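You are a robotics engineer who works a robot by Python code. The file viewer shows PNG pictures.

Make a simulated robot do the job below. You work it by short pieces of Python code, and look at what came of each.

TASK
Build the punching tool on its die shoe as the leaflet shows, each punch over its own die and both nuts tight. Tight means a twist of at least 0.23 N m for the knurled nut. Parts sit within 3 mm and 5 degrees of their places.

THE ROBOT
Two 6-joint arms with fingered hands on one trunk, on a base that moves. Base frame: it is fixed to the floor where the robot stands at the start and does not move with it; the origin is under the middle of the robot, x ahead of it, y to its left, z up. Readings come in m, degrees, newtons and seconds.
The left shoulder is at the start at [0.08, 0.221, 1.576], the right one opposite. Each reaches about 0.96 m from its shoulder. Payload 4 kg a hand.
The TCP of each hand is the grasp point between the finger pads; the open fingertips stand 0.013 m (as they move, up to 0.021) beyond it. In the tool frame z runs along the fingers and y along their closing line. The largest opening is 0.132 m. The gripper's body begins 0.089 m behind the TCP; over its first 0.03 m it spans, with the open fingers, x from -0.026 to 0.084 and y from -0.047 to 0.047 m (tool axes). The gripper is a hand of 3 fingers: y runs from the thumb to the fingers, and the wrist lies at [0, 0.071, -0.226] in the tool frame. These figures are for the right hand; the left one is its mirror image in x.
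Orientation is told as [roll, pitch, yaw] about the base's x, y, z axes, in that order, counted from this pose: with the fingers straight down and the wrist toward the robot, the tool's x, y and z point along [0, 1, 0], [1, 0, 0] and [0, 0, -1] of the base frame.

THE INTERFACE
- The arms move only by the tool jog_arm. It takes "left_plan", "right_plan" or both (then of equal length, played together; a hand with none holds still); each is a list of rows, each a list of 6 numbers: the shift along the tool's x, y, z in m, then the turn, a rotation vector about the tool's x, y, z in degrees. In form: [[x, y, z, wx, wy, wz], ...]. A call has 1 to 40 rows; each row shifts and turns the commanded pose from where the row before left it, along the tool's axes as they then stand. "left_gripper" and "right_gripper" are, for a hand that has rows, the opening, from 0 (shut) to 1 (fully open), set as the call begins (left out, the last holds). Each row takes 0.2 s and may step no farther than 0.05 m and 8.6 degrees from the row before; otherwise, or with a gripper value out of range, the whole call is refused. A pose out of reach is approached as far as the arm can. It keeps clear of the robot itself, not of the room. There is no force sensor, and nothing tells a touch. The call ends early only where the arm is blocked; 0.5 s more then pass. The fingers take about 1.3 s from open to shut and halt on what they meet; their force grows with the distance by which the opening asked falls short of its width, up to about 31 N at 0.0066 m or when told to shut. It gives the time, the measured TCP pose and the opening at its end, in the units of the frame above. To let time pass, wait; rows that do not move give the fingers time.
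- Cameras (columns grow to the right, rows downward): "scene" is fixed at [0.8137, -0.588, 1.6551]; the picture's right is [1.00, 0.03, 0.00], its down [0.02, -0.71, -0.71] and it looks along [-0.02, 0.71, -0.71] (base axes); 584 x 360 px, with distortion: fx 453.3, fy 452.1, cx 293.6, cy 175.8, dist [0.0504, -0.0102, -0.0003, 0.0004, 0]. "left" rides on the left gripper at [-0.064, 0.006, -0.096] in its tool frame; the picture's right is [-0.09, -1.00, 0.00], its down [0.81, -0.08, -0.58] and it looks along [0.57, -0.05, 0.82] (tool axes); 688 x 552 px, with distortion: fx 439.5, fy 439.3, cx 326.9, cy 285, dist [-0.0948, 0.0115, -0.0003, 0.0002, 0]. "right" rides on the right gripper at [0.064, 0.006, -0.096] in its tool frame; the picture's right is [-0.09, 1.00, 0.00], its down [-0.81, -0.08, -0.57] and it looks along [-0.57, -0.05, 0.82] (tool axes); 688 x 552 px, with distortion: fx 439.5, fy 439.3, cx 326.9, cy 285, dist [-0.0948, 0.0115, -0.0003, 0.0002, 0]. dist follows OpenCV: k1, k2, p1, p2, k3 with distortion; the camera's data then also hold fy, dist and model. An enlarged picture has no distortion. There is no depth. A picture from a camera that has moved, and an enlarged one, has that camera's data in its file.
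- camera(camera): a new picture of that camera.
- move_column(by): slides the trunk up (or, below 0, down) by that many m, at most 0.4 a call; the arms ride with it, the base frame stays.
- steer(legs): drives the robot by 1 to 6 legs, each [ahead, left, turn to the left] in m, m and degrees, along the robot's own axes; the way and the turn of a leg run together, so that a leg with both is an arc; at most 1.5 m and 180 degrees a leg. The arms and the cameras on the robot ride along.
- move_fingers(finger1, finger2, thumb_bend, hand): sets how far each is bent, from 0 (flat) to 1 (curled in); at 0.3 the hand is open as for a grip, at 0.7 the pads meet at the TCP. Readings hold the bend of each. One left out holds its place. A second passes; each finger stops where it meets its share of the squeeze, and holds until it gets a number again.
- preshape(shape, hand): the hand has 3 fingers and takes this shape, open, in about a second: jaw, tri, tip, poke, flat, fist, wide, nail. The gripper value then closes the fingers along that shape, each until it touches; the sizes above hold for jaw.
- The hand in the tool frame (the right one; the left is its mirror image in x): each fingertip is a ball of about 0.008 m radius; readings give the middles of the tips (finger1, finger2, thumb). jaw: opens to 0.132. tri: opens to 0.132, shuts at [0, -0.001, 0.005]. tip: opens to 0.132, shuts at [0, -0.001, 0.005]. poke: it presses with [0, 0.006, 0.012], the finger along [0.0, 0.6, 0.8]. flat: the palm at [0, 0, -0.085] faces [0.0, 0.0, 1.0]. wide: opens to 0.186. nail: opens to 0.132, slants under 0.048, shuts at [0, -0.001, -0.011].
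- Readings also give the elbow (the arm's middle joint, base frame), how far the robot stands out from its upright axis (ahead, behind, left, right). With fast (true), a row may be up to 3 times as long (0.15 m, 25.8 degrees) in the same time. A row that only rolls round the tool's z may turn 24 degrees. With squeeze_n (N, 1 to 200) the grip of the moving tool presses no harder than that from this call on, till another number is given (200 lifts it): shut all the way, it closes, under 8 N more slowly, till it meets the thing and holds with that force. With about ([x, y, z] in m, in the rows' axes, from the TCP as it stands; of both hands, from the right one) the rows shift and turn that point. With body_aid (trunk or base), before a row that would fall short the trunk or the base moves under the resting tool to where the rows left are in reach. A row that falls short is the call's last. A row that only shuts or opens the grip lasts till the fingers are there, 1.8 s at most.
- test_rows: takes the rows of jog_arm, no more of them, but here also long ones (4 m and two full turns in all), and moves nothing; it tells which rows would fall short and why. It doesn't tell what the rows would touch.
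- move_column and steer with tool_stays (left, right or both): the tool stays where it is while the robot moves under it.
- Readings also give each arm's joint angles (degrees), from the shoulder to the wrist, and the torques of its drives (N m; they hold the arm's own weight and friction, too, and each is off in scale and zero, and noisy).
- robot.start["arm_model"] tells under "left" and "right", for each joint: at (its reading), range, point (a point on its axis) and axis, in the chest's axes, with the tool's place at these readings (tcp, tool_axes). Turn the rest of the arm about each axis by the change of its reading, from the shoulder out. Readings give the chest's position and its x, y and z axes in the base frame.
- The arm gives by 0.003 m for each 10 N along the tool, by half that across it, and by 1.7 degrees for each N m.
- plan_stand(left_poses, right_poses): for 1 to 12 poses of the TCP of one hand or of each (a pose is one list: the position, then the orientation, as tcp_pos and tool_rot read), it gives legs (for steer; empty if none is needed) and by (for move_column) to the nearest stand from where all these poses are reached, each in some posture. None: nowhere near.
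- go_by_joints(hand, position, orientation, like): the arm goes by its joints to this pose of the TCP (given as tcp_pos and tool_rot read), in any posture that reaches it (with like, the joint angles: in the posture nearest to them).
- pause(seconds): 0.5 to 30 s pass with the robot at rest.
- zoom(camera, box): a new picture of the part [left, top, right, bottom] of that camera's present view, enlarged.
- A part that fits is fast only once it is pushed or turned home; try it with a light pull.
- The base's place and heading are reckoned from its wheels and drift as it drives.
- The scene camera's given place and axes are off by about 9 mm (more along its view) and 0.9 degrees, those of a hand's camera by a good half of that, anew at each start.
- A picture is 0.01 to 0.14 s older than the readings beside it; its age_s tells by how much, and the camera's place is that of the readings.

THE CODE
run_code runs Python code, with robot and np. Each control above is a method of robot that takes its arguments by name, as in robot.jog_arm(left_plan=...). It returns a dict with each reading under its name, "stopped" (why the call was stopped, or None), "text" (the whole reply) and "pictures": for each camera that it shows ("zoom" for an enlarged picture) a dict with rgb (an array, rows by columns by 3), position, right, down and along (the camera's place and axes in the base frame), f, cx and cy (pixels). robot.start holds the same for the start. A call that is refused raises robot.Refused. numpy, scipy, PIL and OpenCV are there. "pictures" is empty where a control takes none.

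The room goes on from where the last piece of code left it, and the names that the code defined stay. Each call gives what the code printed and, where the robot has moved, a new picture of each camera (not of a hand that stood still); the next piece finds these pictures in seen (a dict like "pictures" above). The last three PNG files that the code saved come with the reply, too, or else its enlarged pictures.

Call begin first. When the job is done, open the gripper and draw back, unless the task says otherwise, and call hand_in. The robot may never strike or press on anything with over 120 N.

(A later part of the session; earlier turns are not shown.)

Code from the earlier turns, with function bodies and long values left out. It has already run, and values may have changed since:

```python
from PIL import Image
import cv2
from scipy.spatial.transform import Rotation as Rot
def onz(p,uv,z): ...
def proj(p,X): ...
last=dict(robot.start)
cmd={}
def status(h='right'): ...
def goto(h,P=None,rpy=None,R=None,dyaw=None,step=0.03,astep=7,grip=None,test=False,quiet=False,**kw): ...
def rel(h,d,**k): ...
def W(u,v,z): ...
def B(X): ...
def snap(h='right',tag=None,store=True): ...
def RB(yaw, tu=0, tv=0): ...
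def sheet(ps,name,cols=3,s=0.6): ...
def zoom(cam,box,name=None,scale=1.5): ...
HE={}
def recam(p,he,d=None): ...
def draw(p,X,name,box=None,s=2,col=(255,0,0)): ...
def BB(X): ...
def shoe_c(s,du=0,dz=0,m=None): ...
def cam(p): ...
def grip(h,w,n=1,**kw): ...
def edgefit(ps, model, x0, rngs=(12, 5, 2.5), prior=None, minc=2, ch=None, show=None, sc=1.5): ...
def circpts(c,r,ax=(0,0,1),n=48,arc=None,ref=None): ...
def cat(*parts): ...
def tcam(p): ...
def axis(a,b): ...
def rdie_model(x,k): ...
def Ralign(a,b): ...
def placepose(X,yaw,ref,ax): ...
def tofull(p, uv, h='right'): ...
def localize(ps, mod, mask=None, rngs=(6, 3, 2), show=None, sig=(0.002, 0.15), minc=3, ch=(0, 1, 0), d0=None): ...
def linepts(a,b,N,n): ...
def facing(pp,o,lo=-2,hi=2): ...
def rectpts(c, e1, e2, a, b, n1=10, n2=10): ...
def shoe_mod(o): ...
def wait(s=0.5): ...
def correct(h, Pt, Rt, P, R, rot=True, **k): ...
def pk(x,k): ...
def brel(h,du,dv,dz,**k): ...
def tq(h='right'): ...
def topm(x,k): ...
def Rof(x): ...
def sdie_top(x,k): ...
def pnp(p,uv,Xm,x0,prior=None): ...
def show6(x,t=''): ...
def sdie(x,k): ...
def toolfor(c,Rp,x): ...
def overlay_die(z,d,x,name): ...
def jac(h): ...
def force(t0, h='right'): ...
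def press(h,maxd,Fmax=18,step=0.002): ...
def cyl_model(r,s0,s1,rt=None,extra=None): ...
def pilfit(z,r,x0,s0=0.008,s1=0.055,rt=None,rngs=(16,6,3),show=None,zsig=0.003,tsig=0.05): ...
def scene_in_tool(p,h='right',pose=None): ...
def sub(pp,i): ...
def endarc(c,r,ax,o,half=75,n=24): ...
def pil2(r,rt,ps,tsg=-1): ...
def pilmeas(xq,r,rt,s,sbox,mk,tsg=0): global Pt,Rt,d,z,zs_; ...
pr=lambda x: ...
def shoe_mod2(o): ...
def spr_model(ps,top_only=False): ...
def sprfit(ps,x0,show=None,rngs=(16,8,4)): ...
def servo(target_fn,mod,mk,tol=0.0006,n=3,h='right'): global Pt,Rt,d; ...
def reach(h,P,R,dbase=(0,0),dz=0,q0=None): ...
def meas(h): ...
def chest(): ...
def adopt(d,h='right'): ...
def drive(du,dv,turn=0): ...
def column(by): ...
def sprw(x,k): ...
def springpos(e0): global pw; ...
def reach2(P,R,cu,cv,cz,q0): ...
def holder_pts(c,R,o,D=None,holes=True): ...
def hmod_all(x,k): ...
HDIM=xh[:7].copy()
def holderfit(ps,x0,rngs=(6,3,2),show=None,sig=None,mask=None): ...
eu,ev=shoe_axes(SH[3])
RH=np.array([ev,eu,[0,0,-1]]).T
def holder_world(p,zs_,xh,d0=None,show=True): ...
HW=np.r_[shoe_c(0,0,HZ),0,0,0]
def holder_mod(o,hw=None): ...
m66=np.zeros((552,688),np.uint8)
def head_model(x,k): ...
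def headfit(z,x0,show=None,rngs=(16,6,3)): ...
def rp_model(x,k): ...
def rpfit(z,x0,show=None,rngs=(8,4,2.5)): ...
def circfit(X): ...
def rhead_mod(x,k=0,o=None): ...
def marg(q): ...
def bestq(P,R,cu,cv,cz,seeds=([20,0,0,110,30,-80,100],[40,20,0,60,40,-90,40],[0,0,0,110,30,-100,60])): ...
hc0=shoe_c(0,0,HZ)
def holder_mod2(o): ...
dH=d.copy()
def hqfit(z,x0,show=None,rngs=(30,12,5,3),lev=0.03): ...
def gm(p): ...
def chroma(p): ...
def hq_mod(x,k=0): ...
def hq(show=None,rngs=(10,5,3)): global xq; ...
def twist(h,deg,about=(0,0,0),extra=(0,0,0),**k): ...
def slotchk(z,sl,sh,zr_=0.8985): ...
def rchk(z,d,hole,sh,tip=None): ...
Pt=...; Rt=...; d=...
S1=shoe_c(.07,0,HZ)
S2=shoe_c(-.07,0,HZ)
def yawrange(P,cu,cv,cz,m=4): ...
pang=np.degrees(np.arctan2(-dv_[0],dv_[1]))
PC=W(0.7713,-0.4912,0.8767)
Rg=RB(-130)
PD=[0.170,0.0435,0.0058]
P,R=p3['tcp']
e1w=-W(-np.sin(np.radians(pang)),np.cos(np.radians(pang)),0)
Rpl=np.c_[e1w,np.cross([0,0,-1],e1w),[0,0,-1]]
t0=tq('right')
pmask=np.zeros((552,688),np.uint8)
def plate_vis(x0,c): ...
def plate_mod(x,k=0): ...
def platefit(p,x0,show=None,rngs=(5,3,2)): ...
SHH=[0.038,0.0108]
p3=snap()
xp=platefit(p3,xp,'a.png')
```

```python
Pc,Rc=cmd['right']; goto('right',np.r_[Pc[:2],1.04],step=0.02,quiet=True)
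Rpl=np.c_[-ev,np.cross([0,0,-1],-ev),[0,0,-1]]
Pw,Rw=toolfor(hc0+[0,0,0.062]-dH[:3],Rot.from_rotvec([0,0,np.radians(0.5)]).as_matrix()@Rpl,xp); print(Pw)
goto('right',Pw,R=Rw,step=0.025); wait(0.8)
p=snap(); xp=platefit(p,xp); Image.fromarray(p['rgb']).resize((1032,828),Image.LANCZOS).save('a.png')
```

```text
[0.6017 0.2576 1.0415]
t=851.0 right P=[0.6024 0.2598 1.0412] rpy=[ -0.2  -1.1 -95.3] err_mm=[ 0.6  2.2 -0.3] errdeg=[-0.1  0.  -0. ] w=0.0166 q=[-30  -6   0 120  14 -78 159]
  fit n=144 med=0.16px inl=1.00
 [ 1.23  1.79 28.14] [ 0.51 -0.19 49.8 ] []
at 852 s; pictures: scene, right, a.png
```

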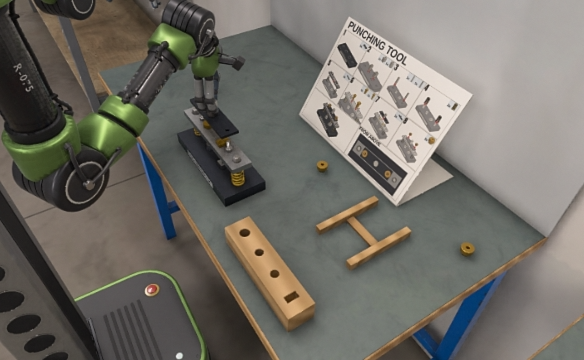

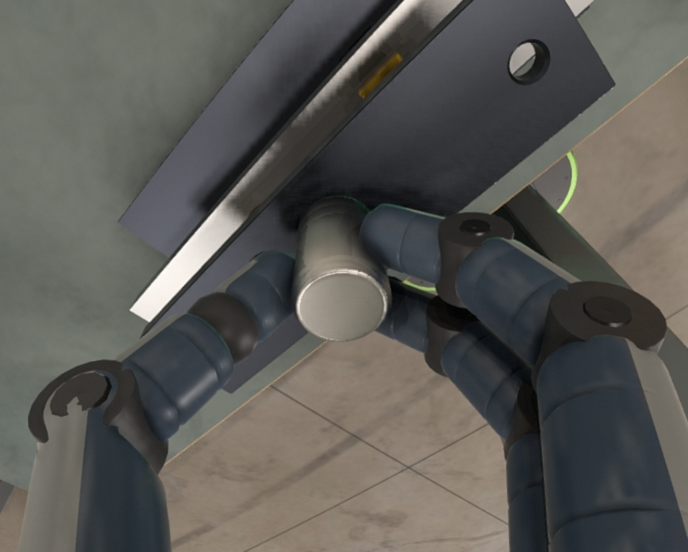

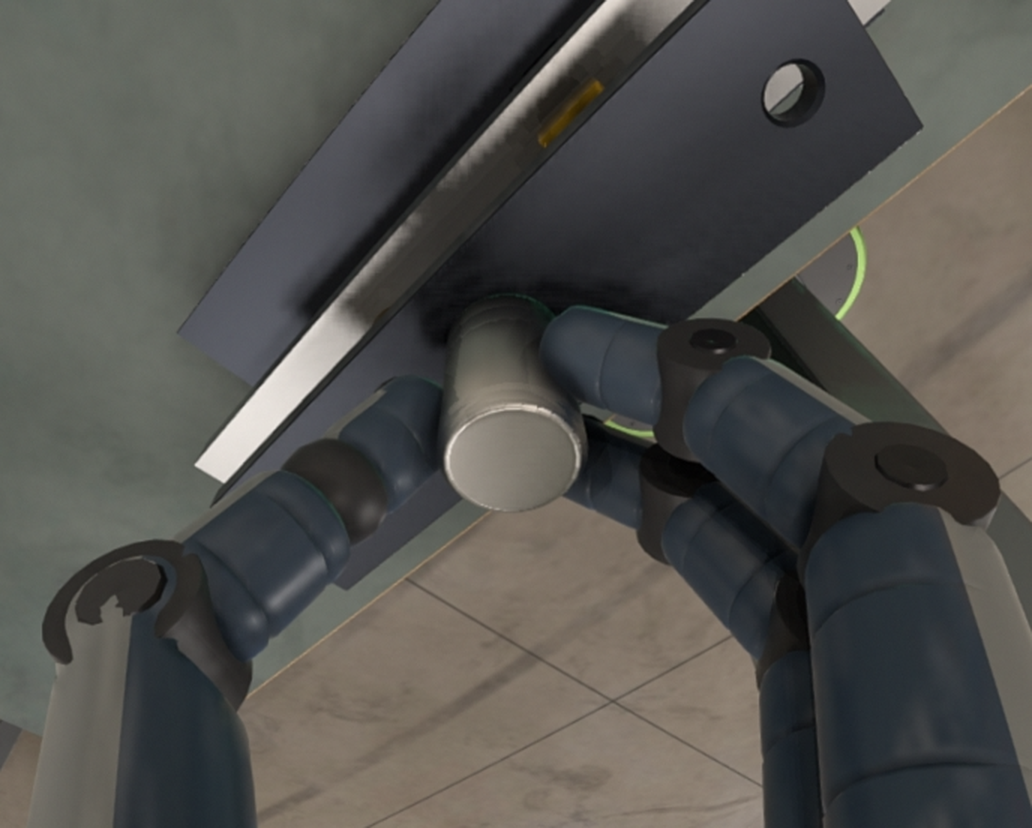

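```python
def platemask(xp,c):
    m=pmask.copy(); R=Rof(xp); e1,e2,e3=R.T
    pts=[]
    for t in np.linspace(-1,1,15):
        for s_ in (-1,1):
            for dz in (0,0.008): pts.append(xp[:3]+e1*t*.0865+e2*s_*.0232+e3*dz)
    uv=proj(c,np.array(pts)); cv2.fillConvexPoly(m,cv2.convexHull(uv.astype(np.int32)),1); return m
def both_mod(o):
    R=Rof(HW)@RH; e1,e2,e3=R.T; c=HW[:3]
    h=rectpts(c,e1,e2,HDIM[0],HDIM[1],130,40)+(-1,)
    sc_=shoe_c(0,0,0); 
    return cat(h,shoe_mod2(o))
mk=platemask(xp,tcam(p))
X=both_mod(cam(p)['position'])[0]; draw(recam(p,HE['right'],dH),X,'b.png',s=1.5);
```

```text
at 852 s; pictures: b.png
```

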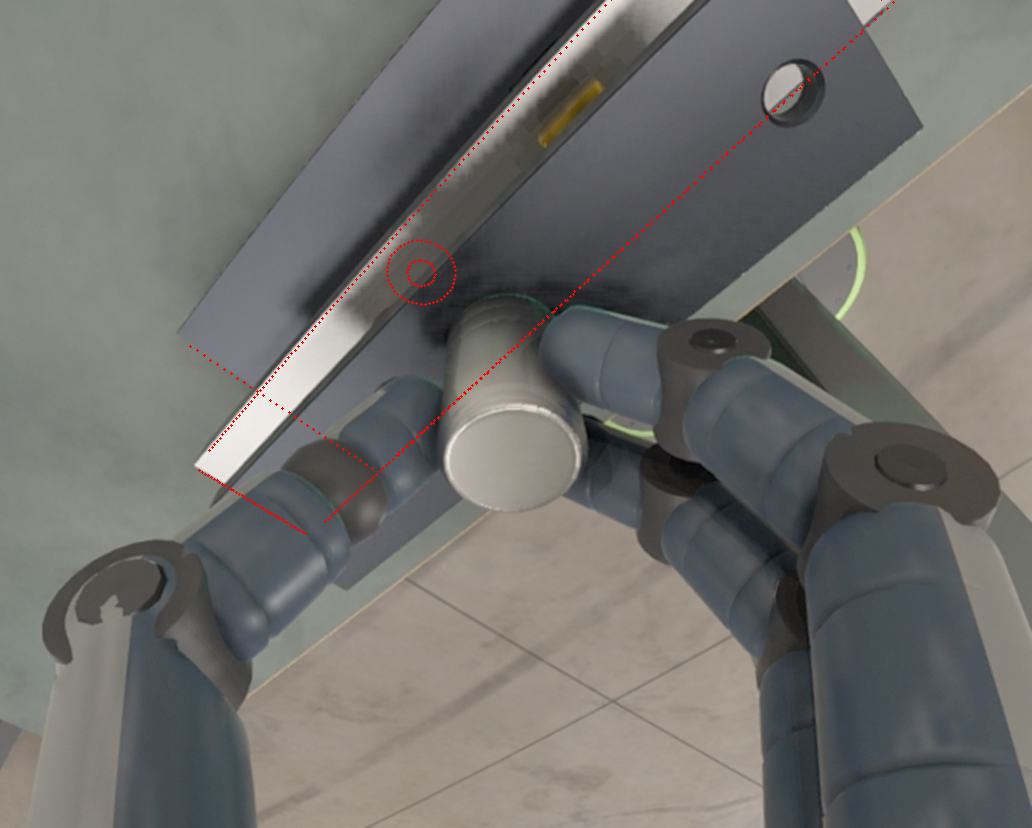

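```python
def both_mod(o):
    R=Rof(HW)@RH; e1,e2,e3=R.T; c=HW[:3]; a=HDIM[0]/2; b=HDIM[1]/2
    return cat(linepts(c-e1*a+e2*b,c+e1*a+e2*b,e2,130)+(-1,),linepts(c-e1*a-e2*b,c+e1*a-e2*b,-e2,260)+(-1,),
               linepts(c+e1*a-e2*b*1.08,c+e1*a+e2*b*1.08,e1,50)+(-1,))
def plate_err(xp,Pt,Rt):
    R=Rt@Rof(xp); c=Pt+Rt@xp[:3]; out=[]
    for sg,S in ((1,S2),(-1,S1)):
        hb=c+R[:,0]*sg*0.07+R[:,2]*0.008; out.append(hb-(S+[0,0,0.030]))
    print(' hole-stud mm near',np.round(B(out[0])*1000,2),'far',np.round(B(out[1])*1000,2),'tilt',np.round(np.degrees(B(R[:,2])[:2]),2)); return out
def plate_look(show=True):
    global xp,Pt,Rt,d,p
    p=snap(); xp=platefit(p,xp); mk=platemask(xp,tcam(p))
    z1=zoom('right',[70,240,230,368]); z2=zoom('right',[480,0,640,128])
    Pt,Rt,d=localize([p,z1,z2],both_mod,mk,rngs=(6,3,2),sig=(0.003,0.25),d0=d,show=['a.png'] if show else None)
    if show: sheet([draw(recam(z,HE['right'],d),both_mod(0)[0],None,s=1) for z in (z1,z2)],'b.png',cols=2,s=1)
    return plate_err(xp,Pt,Rt)
d=dH.copy()
rel('right',[0,0,-0.018],step=0.008,quiet=True); wait(0.6)
o=plate_look()
```

```text
fit n=148 med=0.14px inl=0.99
 [ 1.2   1.83 28.35] [ 0.28 -0.17 49.81] []
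  loc n=176 med=0.65 inl=0.96 d_mm=[-0.81  3.36 -1.38] deg=[ 0.11 -0.   -0.51] sd=[0.76 1.03 0.47]
 hole-stud mm near [-0.99 -0.97  4.74] far [ 0.8  -0.94  4.01] tilt [-0.7  -0.31]
at 853 s; pictures: scene, right, a.png, b.png
```

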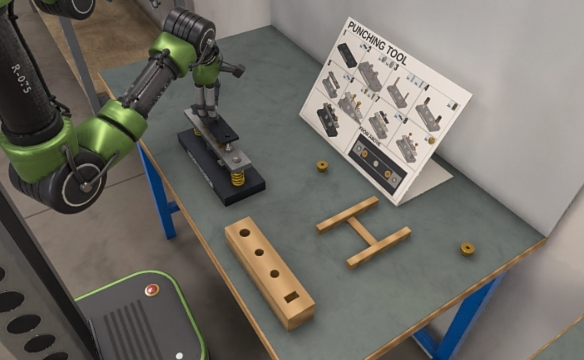

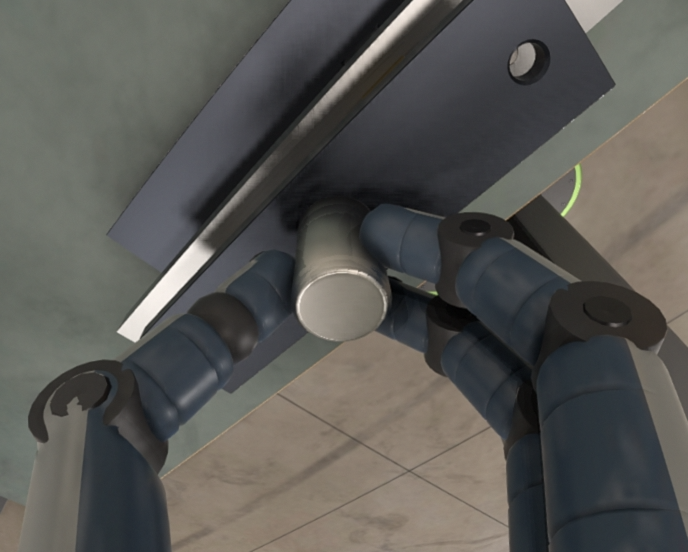

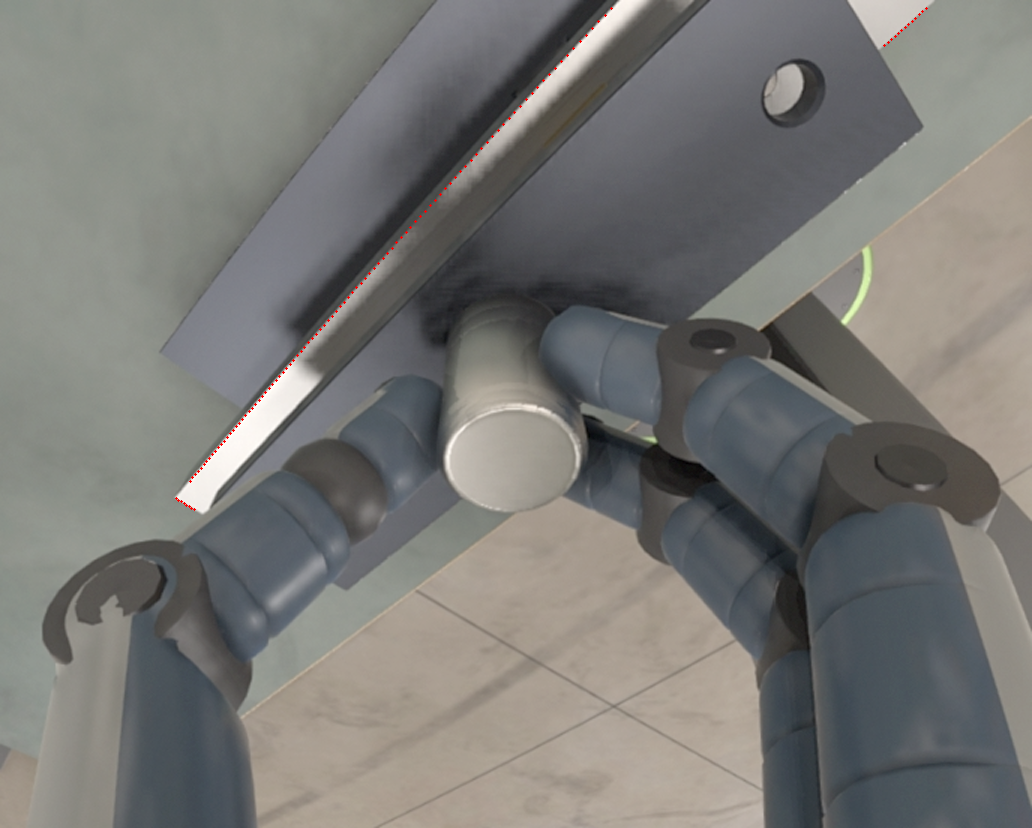

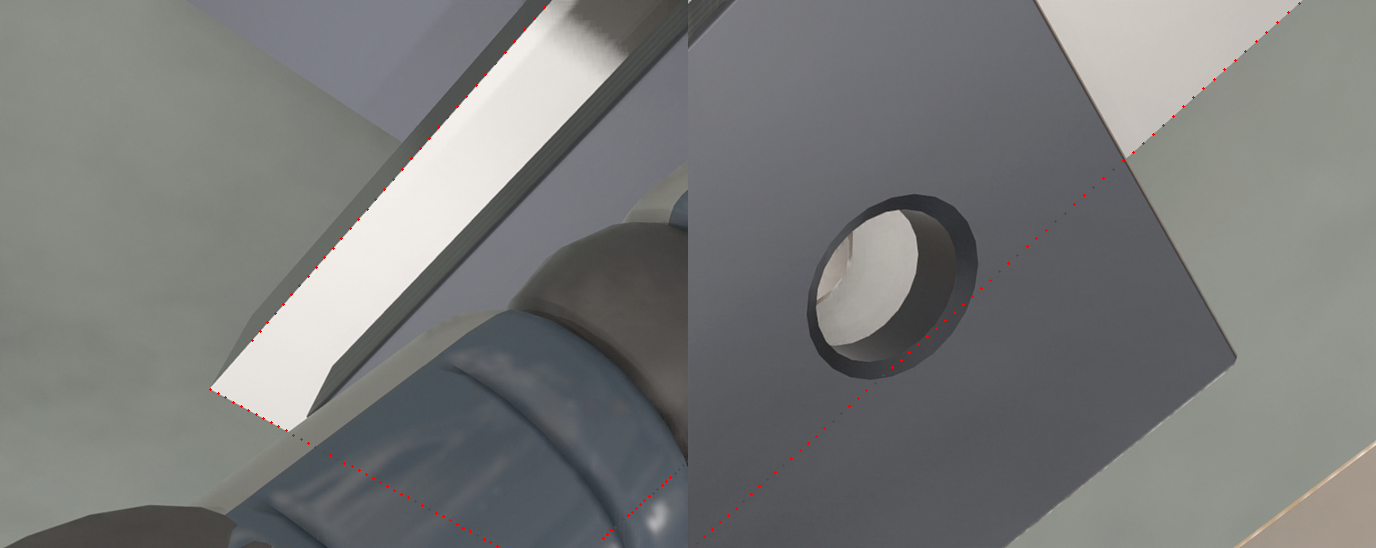

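```python
def plate_corr(o,dz=0,g=0.9):
    Pc,Rc=cmd['right']; m=(o[0]+o[1])/2; yaw=-(B(o[0])[0]-B(o[1])[0])/0.14
    goto('right',Pc-np.r_[m[:2],0]*g+[0,0,dz],R=Rot.from_rotvec([0,0,yaw*g]).as_matrix()@Rc,quiet=True); wait(0.5)
plate_corr(o,-0.002); o=plate_look(False)
z2=zoom('right',[485,20,570,100]); cz_=recam(z2,HE['right'],d)
draw(cz_,np.vstack([circpts(S2+[0,0,.030],0.0029)[0],circpts(S2+[0,0,.0289],0.004)[0]]),'a.png',s=1.5)
sc=zoom('scene',[185,100,255,165],'b.png',1.7)
```

```text
fit n=149 med=0.16px inl=0.98
 [ 1.2   1.8  28.27] [ 0.38 -0.13 49.81] []
  loc n=178 med=0.56 inl=0.98 d_mm=[-1.06  3.53 -0.66] deg=[ 0.09  0.02 -0.49] sd=[0.74 1.   0.47]
 hole-stud mm near [-0.06  1.06  3.4 ] far [0.45 1.07 2.35] tilt [-0.6  -0.45]
at 854 s; pictures: scene, a.png, b.png
```

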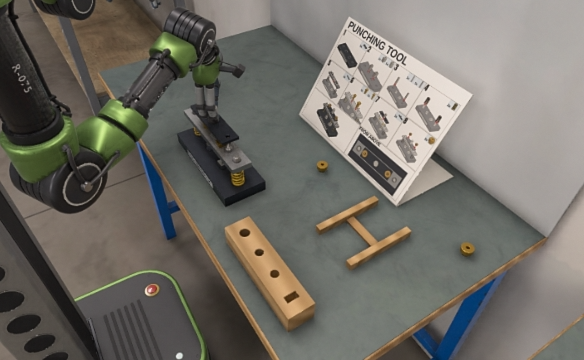

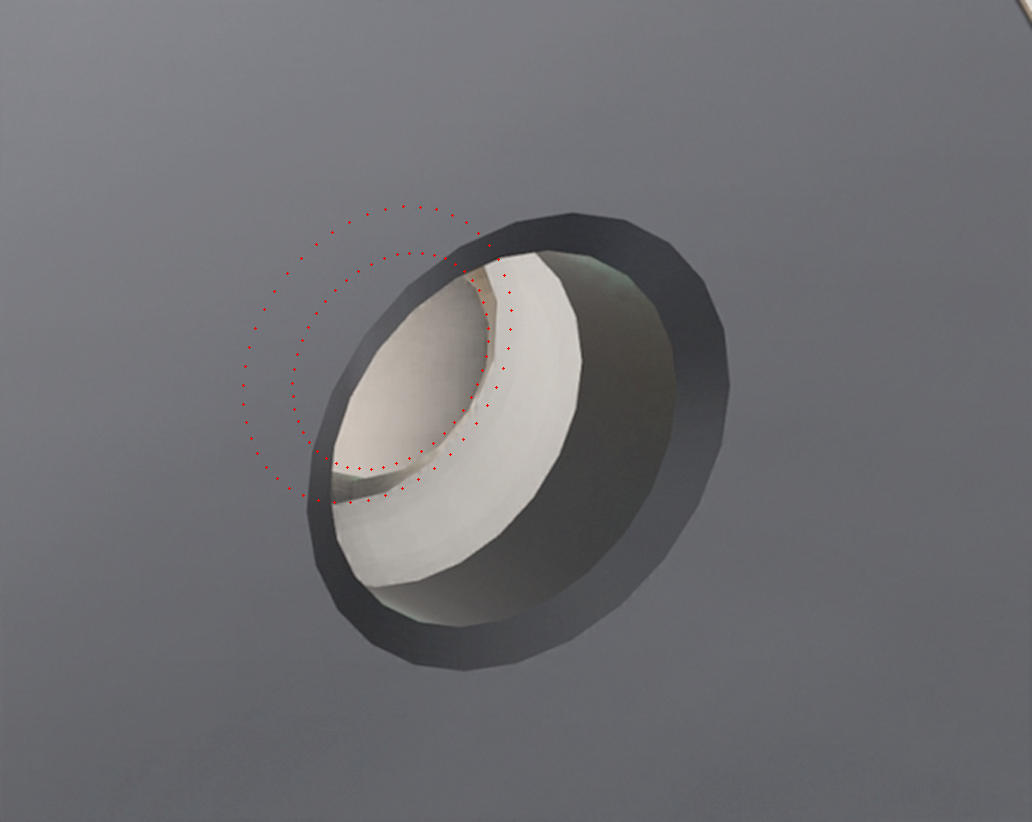

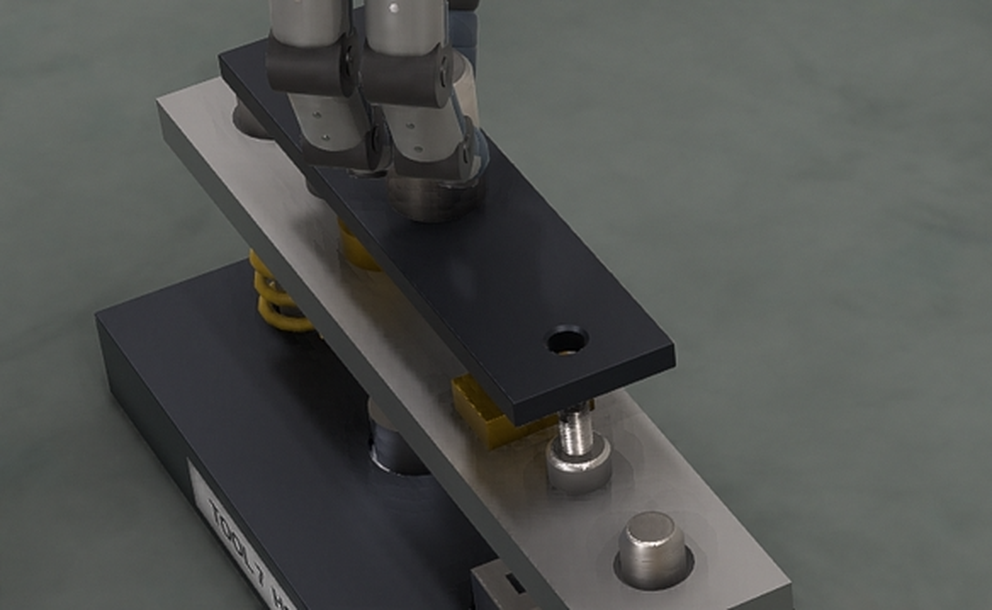

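```python
brel('right',0,-0.0004,-0.001,quiet=True); o=plate_look(False)
press('right',0.012,Fmax=6,step=0.002); o=plate_look(False)
sc=zoom('scene',[185,100,255,165],'b.png',1.7)
```

```text
fit n=150 med=0.16px inl=0.99
 [ 1.2   1.79 28.3 ] [ 0.34 -0.11 49.8 ] []
  loc n=177 med=0.62 inl=0.98 d_mm=[-1.96  3.61 -1.07] deg=[ 0.11  0.04 -0.51] sd=[0.74 1.01 0.47]
 hole-stud mm near [-0.31  0.73  2.87] far [0.25 0.74 1.8 ] tilt [-0.63 -0.45]
  d=2 z=1.0193 ez=0.8 F=[-0.   0.1 -0.5]
  d=4 z=1.0155 ez=-1.0 F=[ 0.2  0.2 -1.6]
  d=6 z=1.0150 ez=0.5 F=[ 0.3 -2.5  1.6]
  d=8 z=1.0148 ez=2.3 F=[-0.1 -3.3  5.5]
  d=10 z=1.0094 ez=-1.1 F=[ 0.3 -1.7 -0.9]
  d=12 z=1.0081 ez=-0.4 F=[ 0.5  0.4 -1.7]
  fit n=151 med=0.18px inl=0.99
 [ 1.26  1.84 28.1 ] [ 0.21 -0.29 50.05] []
  loc n=178 med=0.66 inl=0.96 d_mm=[-1.19  2.92 -0.98] deg=[ 0.06 -0.01 -0.43] sd=[0.74 1.   0.44]
 hole-stud mm near [-1.09  0.53 -8.58] far [-0.12  0.55 -9.57] tilt [-0.8  -0.42]
at 858 s; pictures: scene, right, b.png
```

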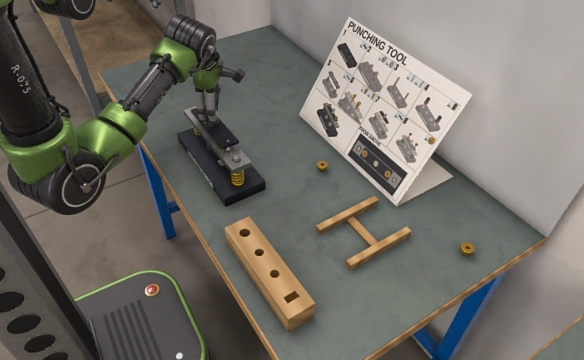

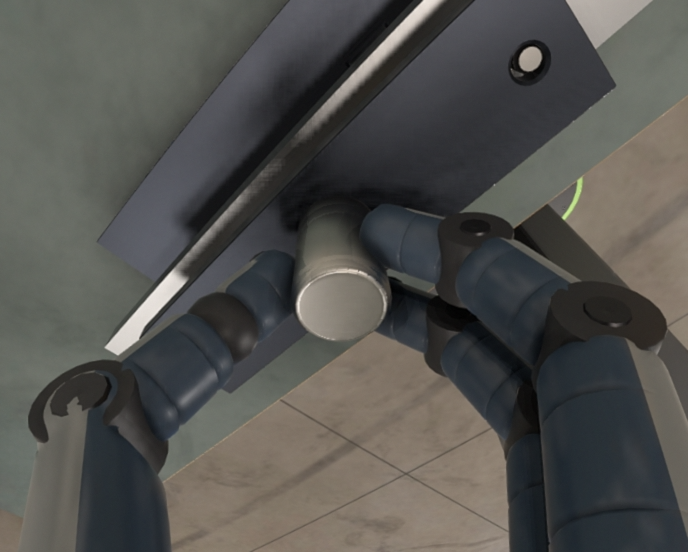

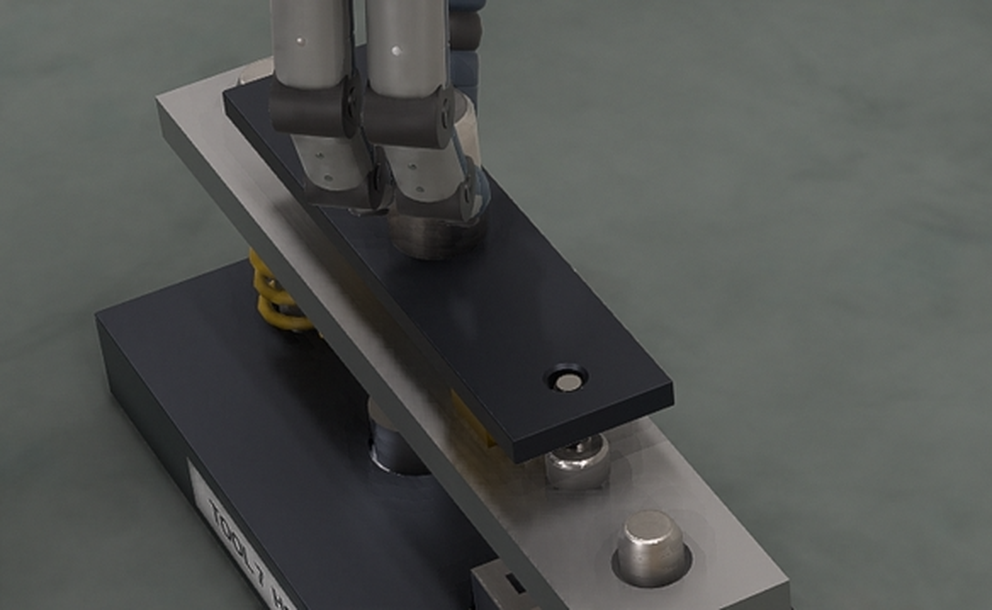

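```python
press('right',0.016,Fmax=7,step=0.002); o=plate_look(False)
sc=zoom('scene',[185,100,255,165],'b.png',1.7)
```

```text
d=2 z=1.0071 ez=0.6 F=[-0.3 -0.2  0.3]
  d=4 z=1.0041 ez=-0.4 F=[-0.4 -0.3 -0.2]
  d=6 z=1.0027 ez=0.2 F=[-0.1 -0.3  0.6]
  d=8 z=0.9995 ez=-1.0 F=[-0.5 -0.6  1.8]
  d=10 z=0.9974 ez=-1.1 F=[-0.6 -0.6  1.7]
  d=12 z=0.9948 ez=-1.7 F=[-0.1 -0.9  2.6]
  d=14 z=0.9947 ez=0.2 F=[-0.  -0.5  2.8]
  d=16 z=0.9943 ez=1.8 F=[ 0.9 -0.9  9.9]
  fit n=141 med=0.19px inl=0.99
 [ 1.4   1.39 27.56] [ 1.45 -0.4  50.01] []
  loc n=178 med=0.79 inl=0.96 d_mm=[0.78 0.57 0.11] deg=[-0.2  -0.15 -0.24] sd=[1.73 2.45 0.45]
 hole-stud mm near [  0.23  -3.07 -21.26] far [  0.62  -3.06 -21.24] tilt [0.54 0.02]
at 862 s; pictures: scene, right, b.png
```

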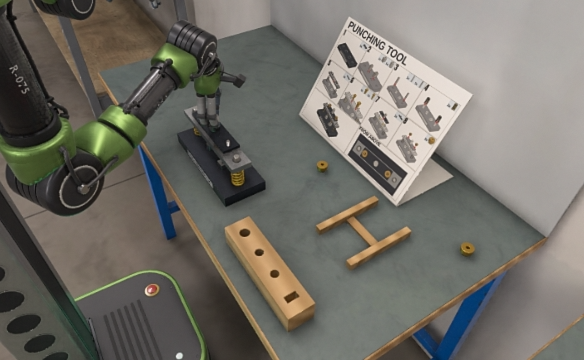

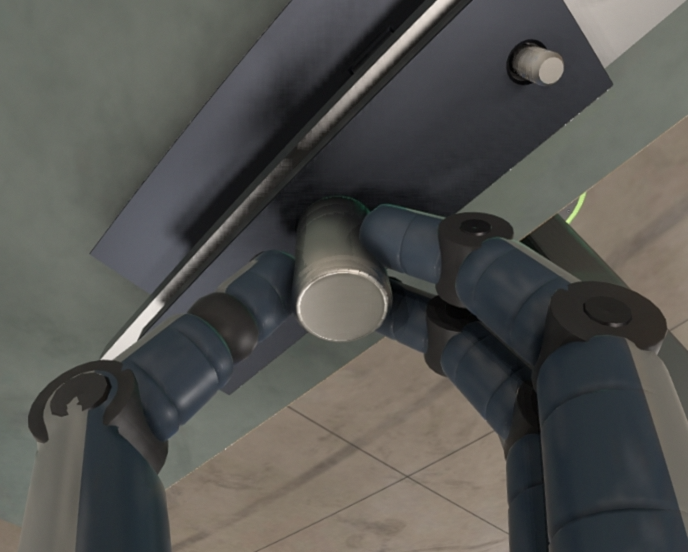

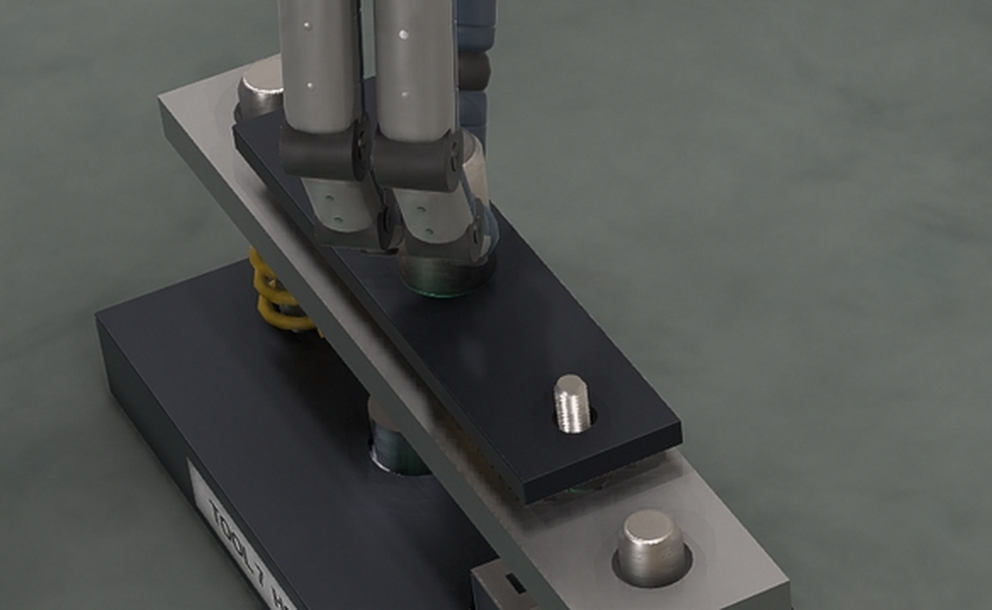

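```python
rel('right',[0,0,0.0015],quiet=True)
grip('right',0.05,n=5); wait(0.5)
rel('right',[0,0,0.06],step=0.015,quiet=True); grip('right',0.066,n=2)
goto('right',np.r_[hc0[:2],1.055],R=RB(-90),quiet=True); wait(0.6); status()
p=snap(); Image.fromarray(p['rgb']).resize((1032,828),Image.LANCZOS).save('a.png')
sc=zoom('scene',[170,90,280,205],'b.png',1.7)
```

```text
w 0.0496 bend [0.55, 0.55, 0.55] tips [[0.0119, 0.0326, 0.0048], [-0.0122, 0.0331, 0.0056], [0.0003, -0.034, 0.0043]]
w 0.0651 bend [0.5, 0.5, 0.5] tips [[0.0119, 0.0409, 0.0047], [-0.012, 0.0402, 0.0051], [0.0004, -0.0424, 0.004]]
t=869.7 right P=[0.602  0.2584 1.0548] rpy=[  0.1   0.  -56.6] err_mm=[ 0.1  0.  -0.2] errdeg=[ 0.1 -0.1 -0. ] w=0.0651 q=[-24   0   0 117  36 -96 124]
at 870 s; pictures: scene, right, a.png, b.png
```

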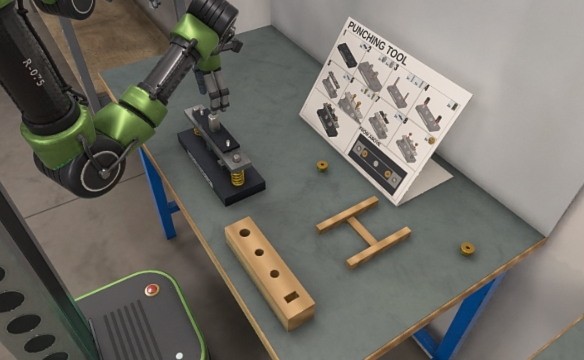

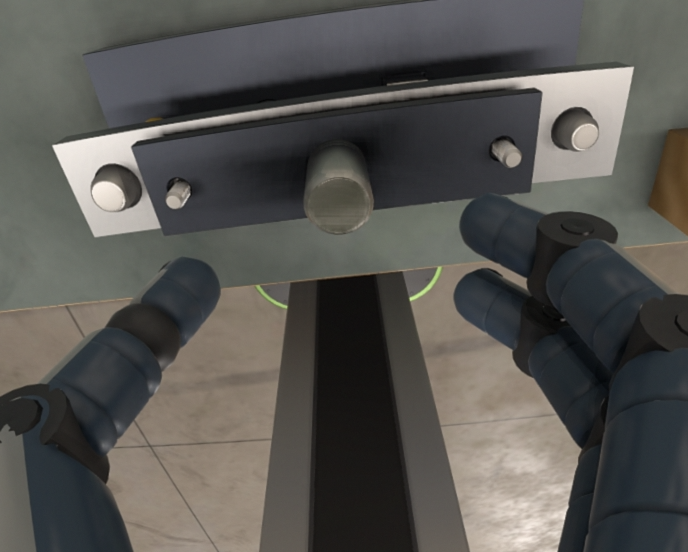

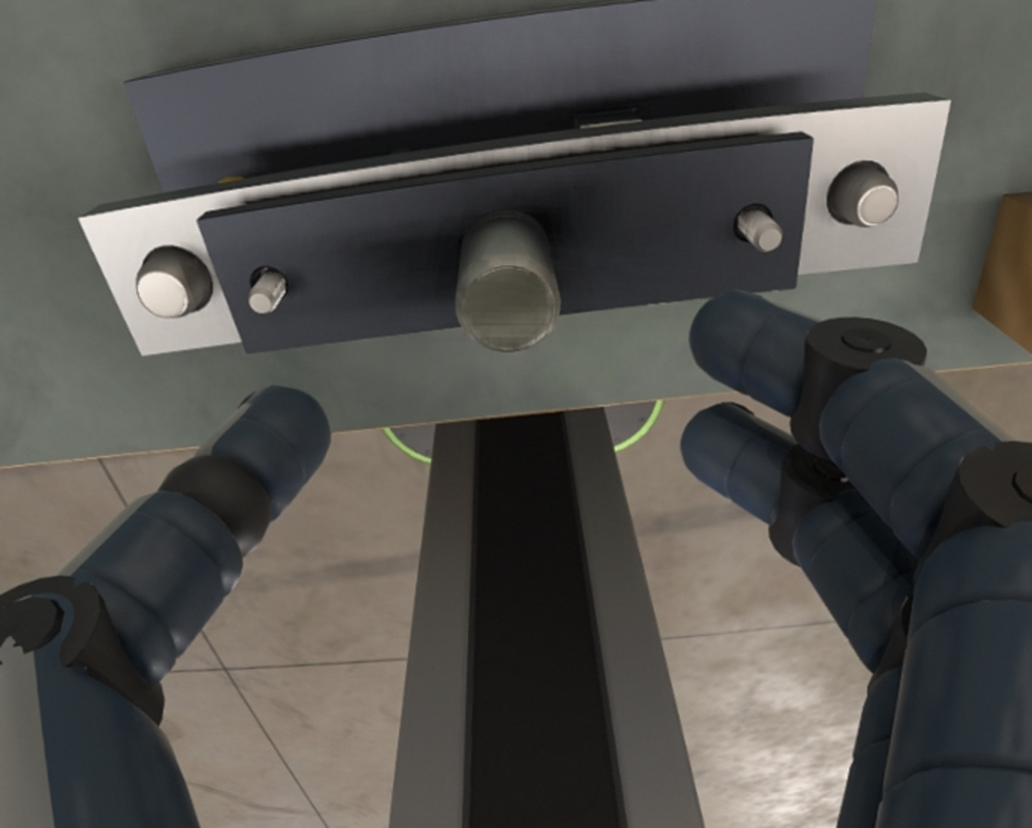

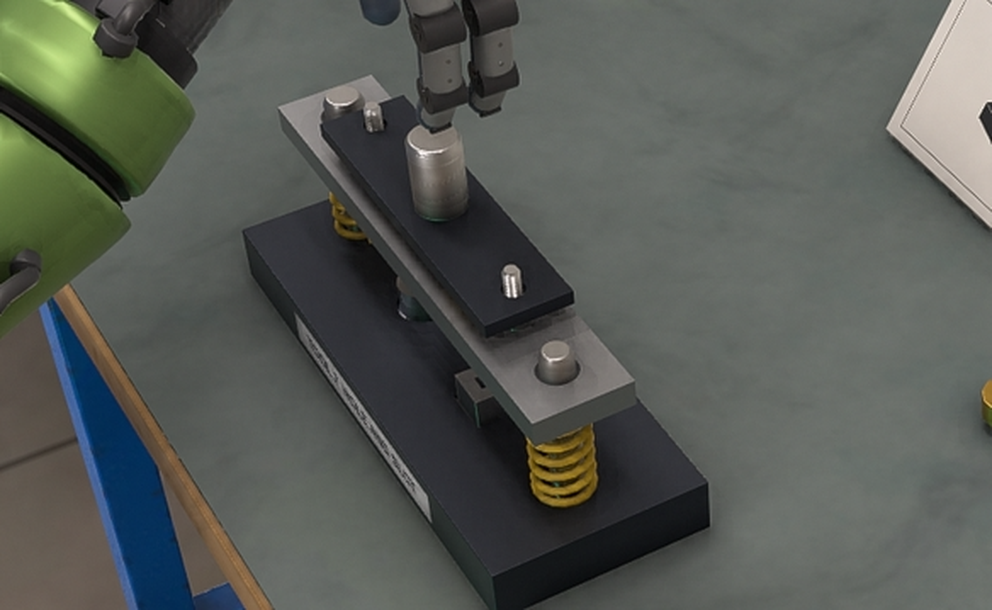

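```python
def ends_mod(o):
    R=Rof(HW)@RH; e1,e2,e3=R.T; c=HW[:3]; a=HDIM[0]/2; b=HDIM[1]/2; P=[]
    for s in (1,-1):
        P.append(linepts(c+s*e1*a-e2*b,c+s*e1*a+e2*b,s*e1,30)+(-1,))
        P.append(linepts(c+s*e1*a-e2*b,c+s*e1*.099-e2*b,-e2,20)+(-1,))
        P.append(linepts(c+s*e1*a+e2*b,c+s*e1*.099+e2*b,e2,20)+(-1,))
    return cat(*P)
zl=zoom('right',[40,110,220,254]); zr=zoom('right',[470,50,650,194])
Pt,Rt,d=localize([p,zl,zr],ends_mod,m66,rngs=(8,4,2),sig=(0.003,0.25),d0=dH)
cl=recam(zl,HE['right'],d); cr=recam(zr,HE['right'],d); cp=recam(p,HE['right'],d)
def plate_w(x,k=0):
    R=Rof(x)@RH; e1,e2,e3=R.T; c=x[:3]; a=PD[0]/2; b=PD[1]/2
    return cat(linepts(c+e1*a-e2*b,c+e1*a+e2*b,e1,20)+(1,),linepts(c-e1*a-e2*b,c-e1*a+e2*b,-e1,20)+(1,),linepts(c-e1*a+e2*b,c+e1*a+e2*b,e2,60)+(-1,),
               linepts(c-e1*a-e2*b,c-e1*.025-e2*b,-e2,25)+(1,),linepts(c+e1*a-e2*b,c+e1*.025-e2*b,-e2,25)+(1,))
x0=np.r_[HW[:3]+[0,0,.018],0,0,0]
PW=edgefit([cp,cl,cr],plate_w,x0,rngs=(8,4,2),prior=lambda x:(x-x0)/np.array([.005,.005,.002,.005,.005,.05]),minc=1.5); print(B(PW[:3]-HW[:3])*1000,np.degrees(PW[3:]))
X=np.vstack([plate_w(PW)[0],ends_mod(0)[0]]+[circpts(S+[0,0,.030],0.0029,n=20)[0] for S in (S1,S2)])
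sheet([draw(cl,X,None,s=1.2),draw(cr,X,None,s=1.2)],'a.png',cols=2,s=1)
```

```text
loc n=280 med=0.48 inl=0.99 d_mm=[-1.49  2.67 -0.76] deg=[-0.17  0.08 -0.29] sd=[0.12 0.12 0.02]
  fit n=221 med=0.24px inl=1.00
[ 0.4268  0.6775 17.3759] [ 0.1293 -0.1627 -0.0423]
at 870 s; pictures: a.png
```

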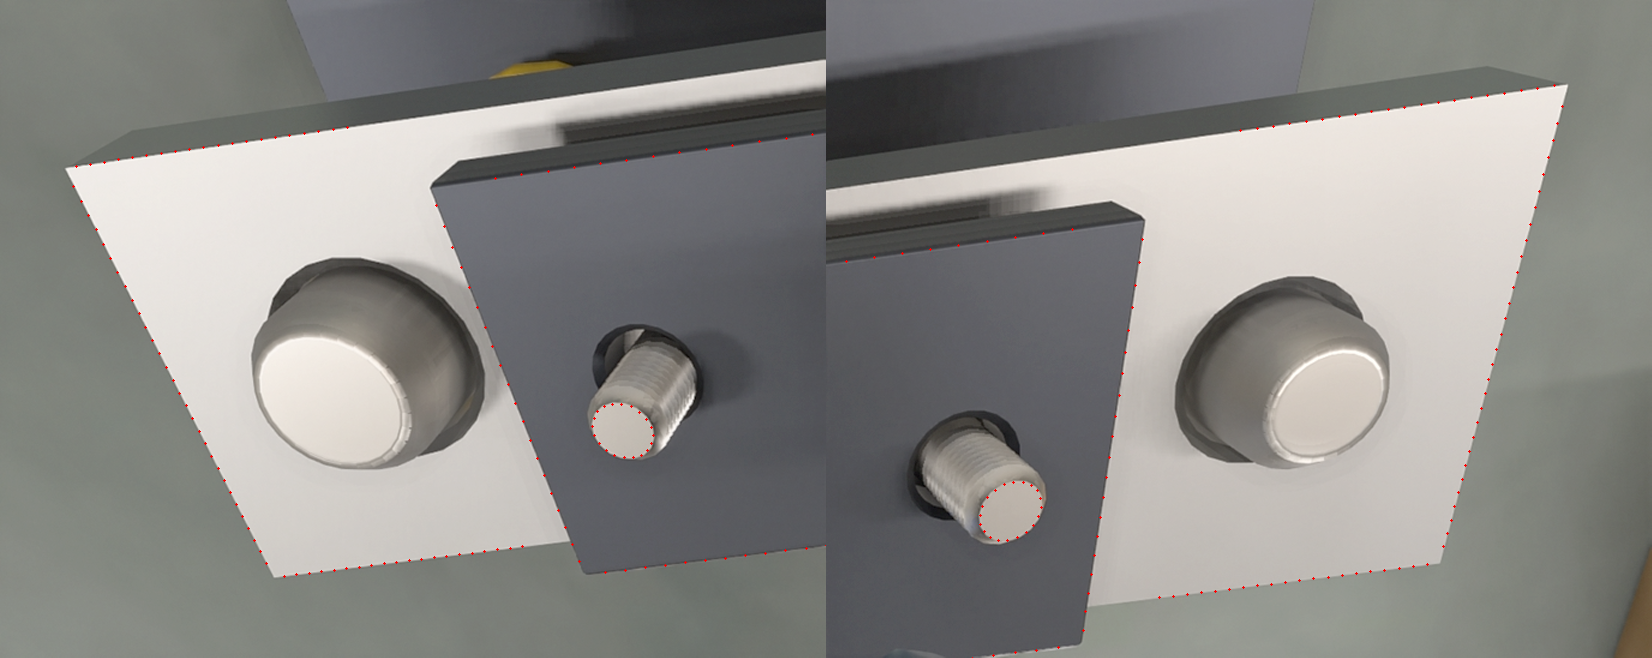

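```python
dH=d.copy()
N1=W(0.8595,-0.268,0.870)
goto('right',W(0.80,-0.28,1.03),R=RB(-130),quiet=True)
goto('right',np.r_[N1[:2],0.93],R=RB(-140),quiet=True,grip=0.05/0.132); wait(0.6); status()
p1=snap(); uv=proj(cam(p1),np.array([N1]))[0]
z1=zoom('right',[uv[0]-58,uv[1]-52,uv[0]+58,uv[1]+40],'a.png',1.5)
sc=zoom('scene',[305,152,340,180],'b.png',1.2)
```

```text
t=873.8 right P=[0.8649 0.2495 0.9283] rpy=[   0.2    0.  -106.7] err_mm=[ 0.2 -1.4 -1.7] errdeg=[-0.1 -0.2 -0.1] w=0.0501 q=[ -3  17   0  73  27 -60 134]
at 874 s; pictures: scene, right, a.png, b.png
```

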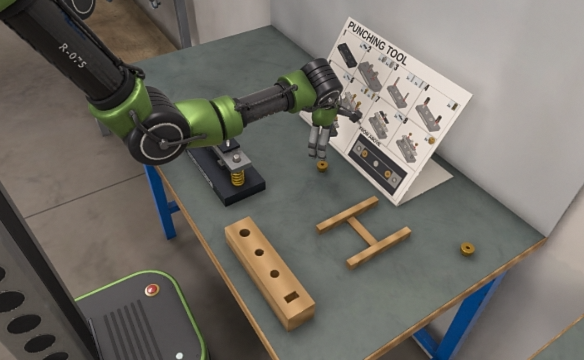

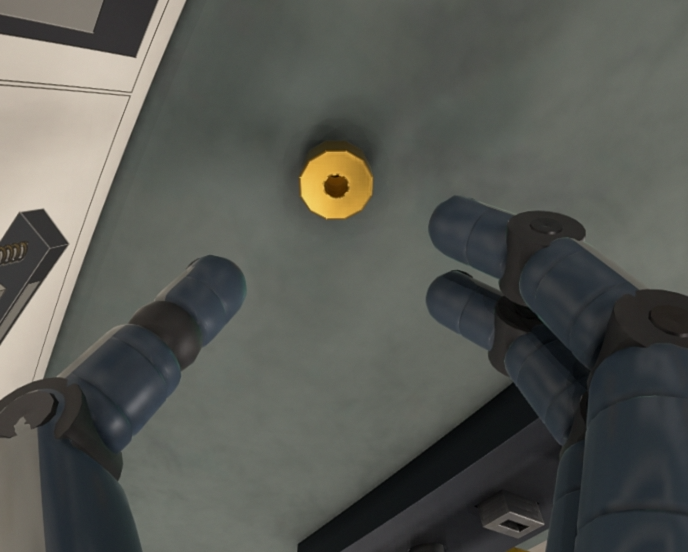

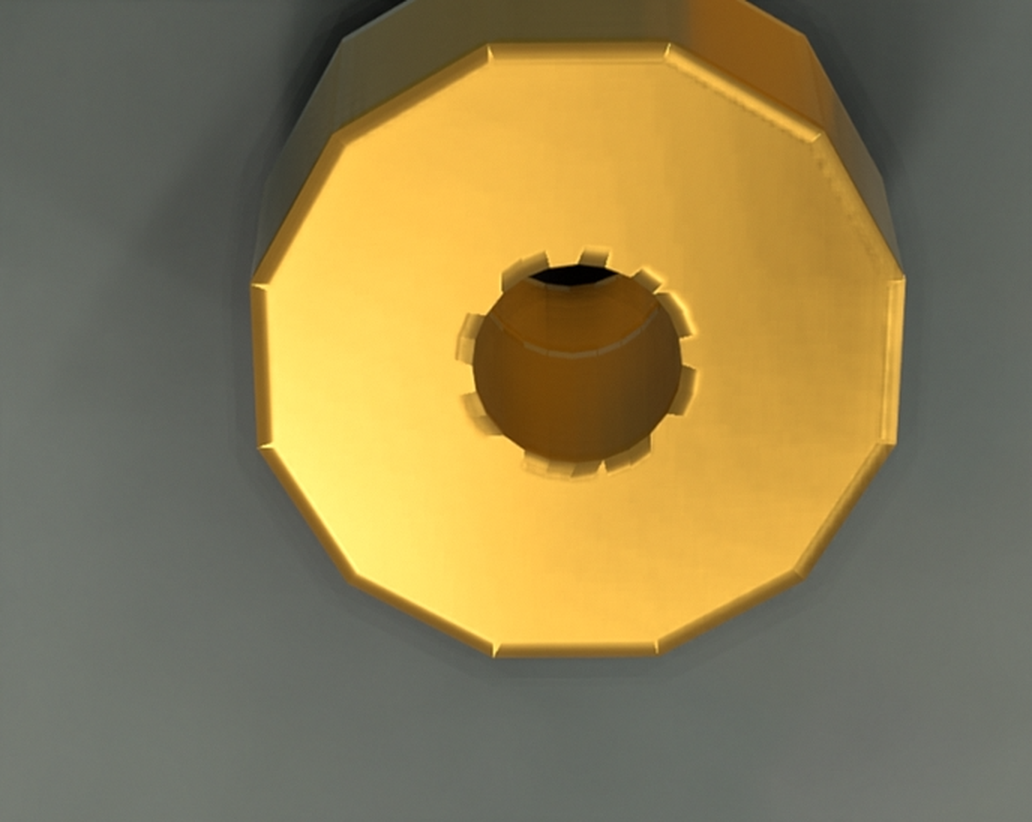

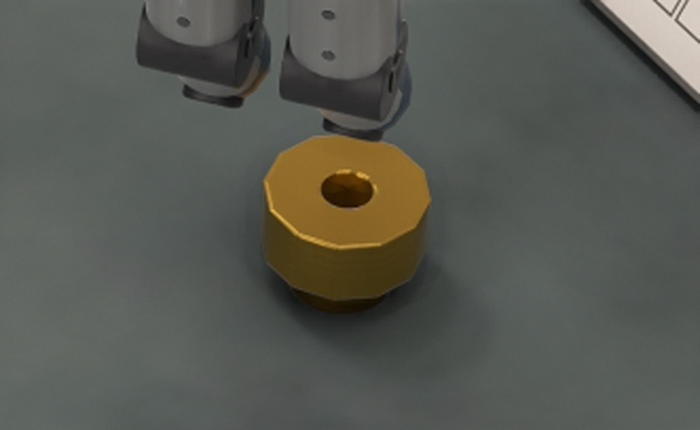

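```python
V1=np.array([(486,44),(670,42),(822,132),(906,277),(897,443),(803,578),(660,655),(494,658),(352,582),(257,447),(251,284),(333,134)])/1.5
goto('right',np.r_[N1[:2],0.89],R=RB(-140),quiet=True,step=0.015); wait(0.6)
p2=snap(); uv=proj(cam(p2),np.array([N1]))[0]
z2=zoom('right',[uv[0]-75,uv[1]-85,uv[0]+75,uv[1]+45],'a.png',1.5)
for zt_ in (0.866,0.868,0.870,0.872):
    X=onz(cam(z1),V1,zt_); c_,r_=circfit(X); print(zt_,B(np.r_[c_,0])[:2],r_, proj(cam(z2),X[[3,6,9]]).round(1).ravel()*1.5)
```

```text
0.866 [ 0.8591 -0.2721] 0.014334984277088006 [870.6  370.95 647.7  683.85 289.2  512.7 ]
0.868 [ 0.8596 -0.2727] 0.014152081737927565 [871.8  375.75 648.15 689.25 288.3  517.8 ]
0.87 [ 0.8601 -0.2734] 0.013969179198857307 [873.   380.7  648.45 694.95 287.55 523.2 ]
0.872 [ 0.8606 -0.2741] 0.013786276659697113 [874.2  385.8  648.9  700.8  286.65 528.6 ]
at 875 s; pictures: scene, right, a.png
```

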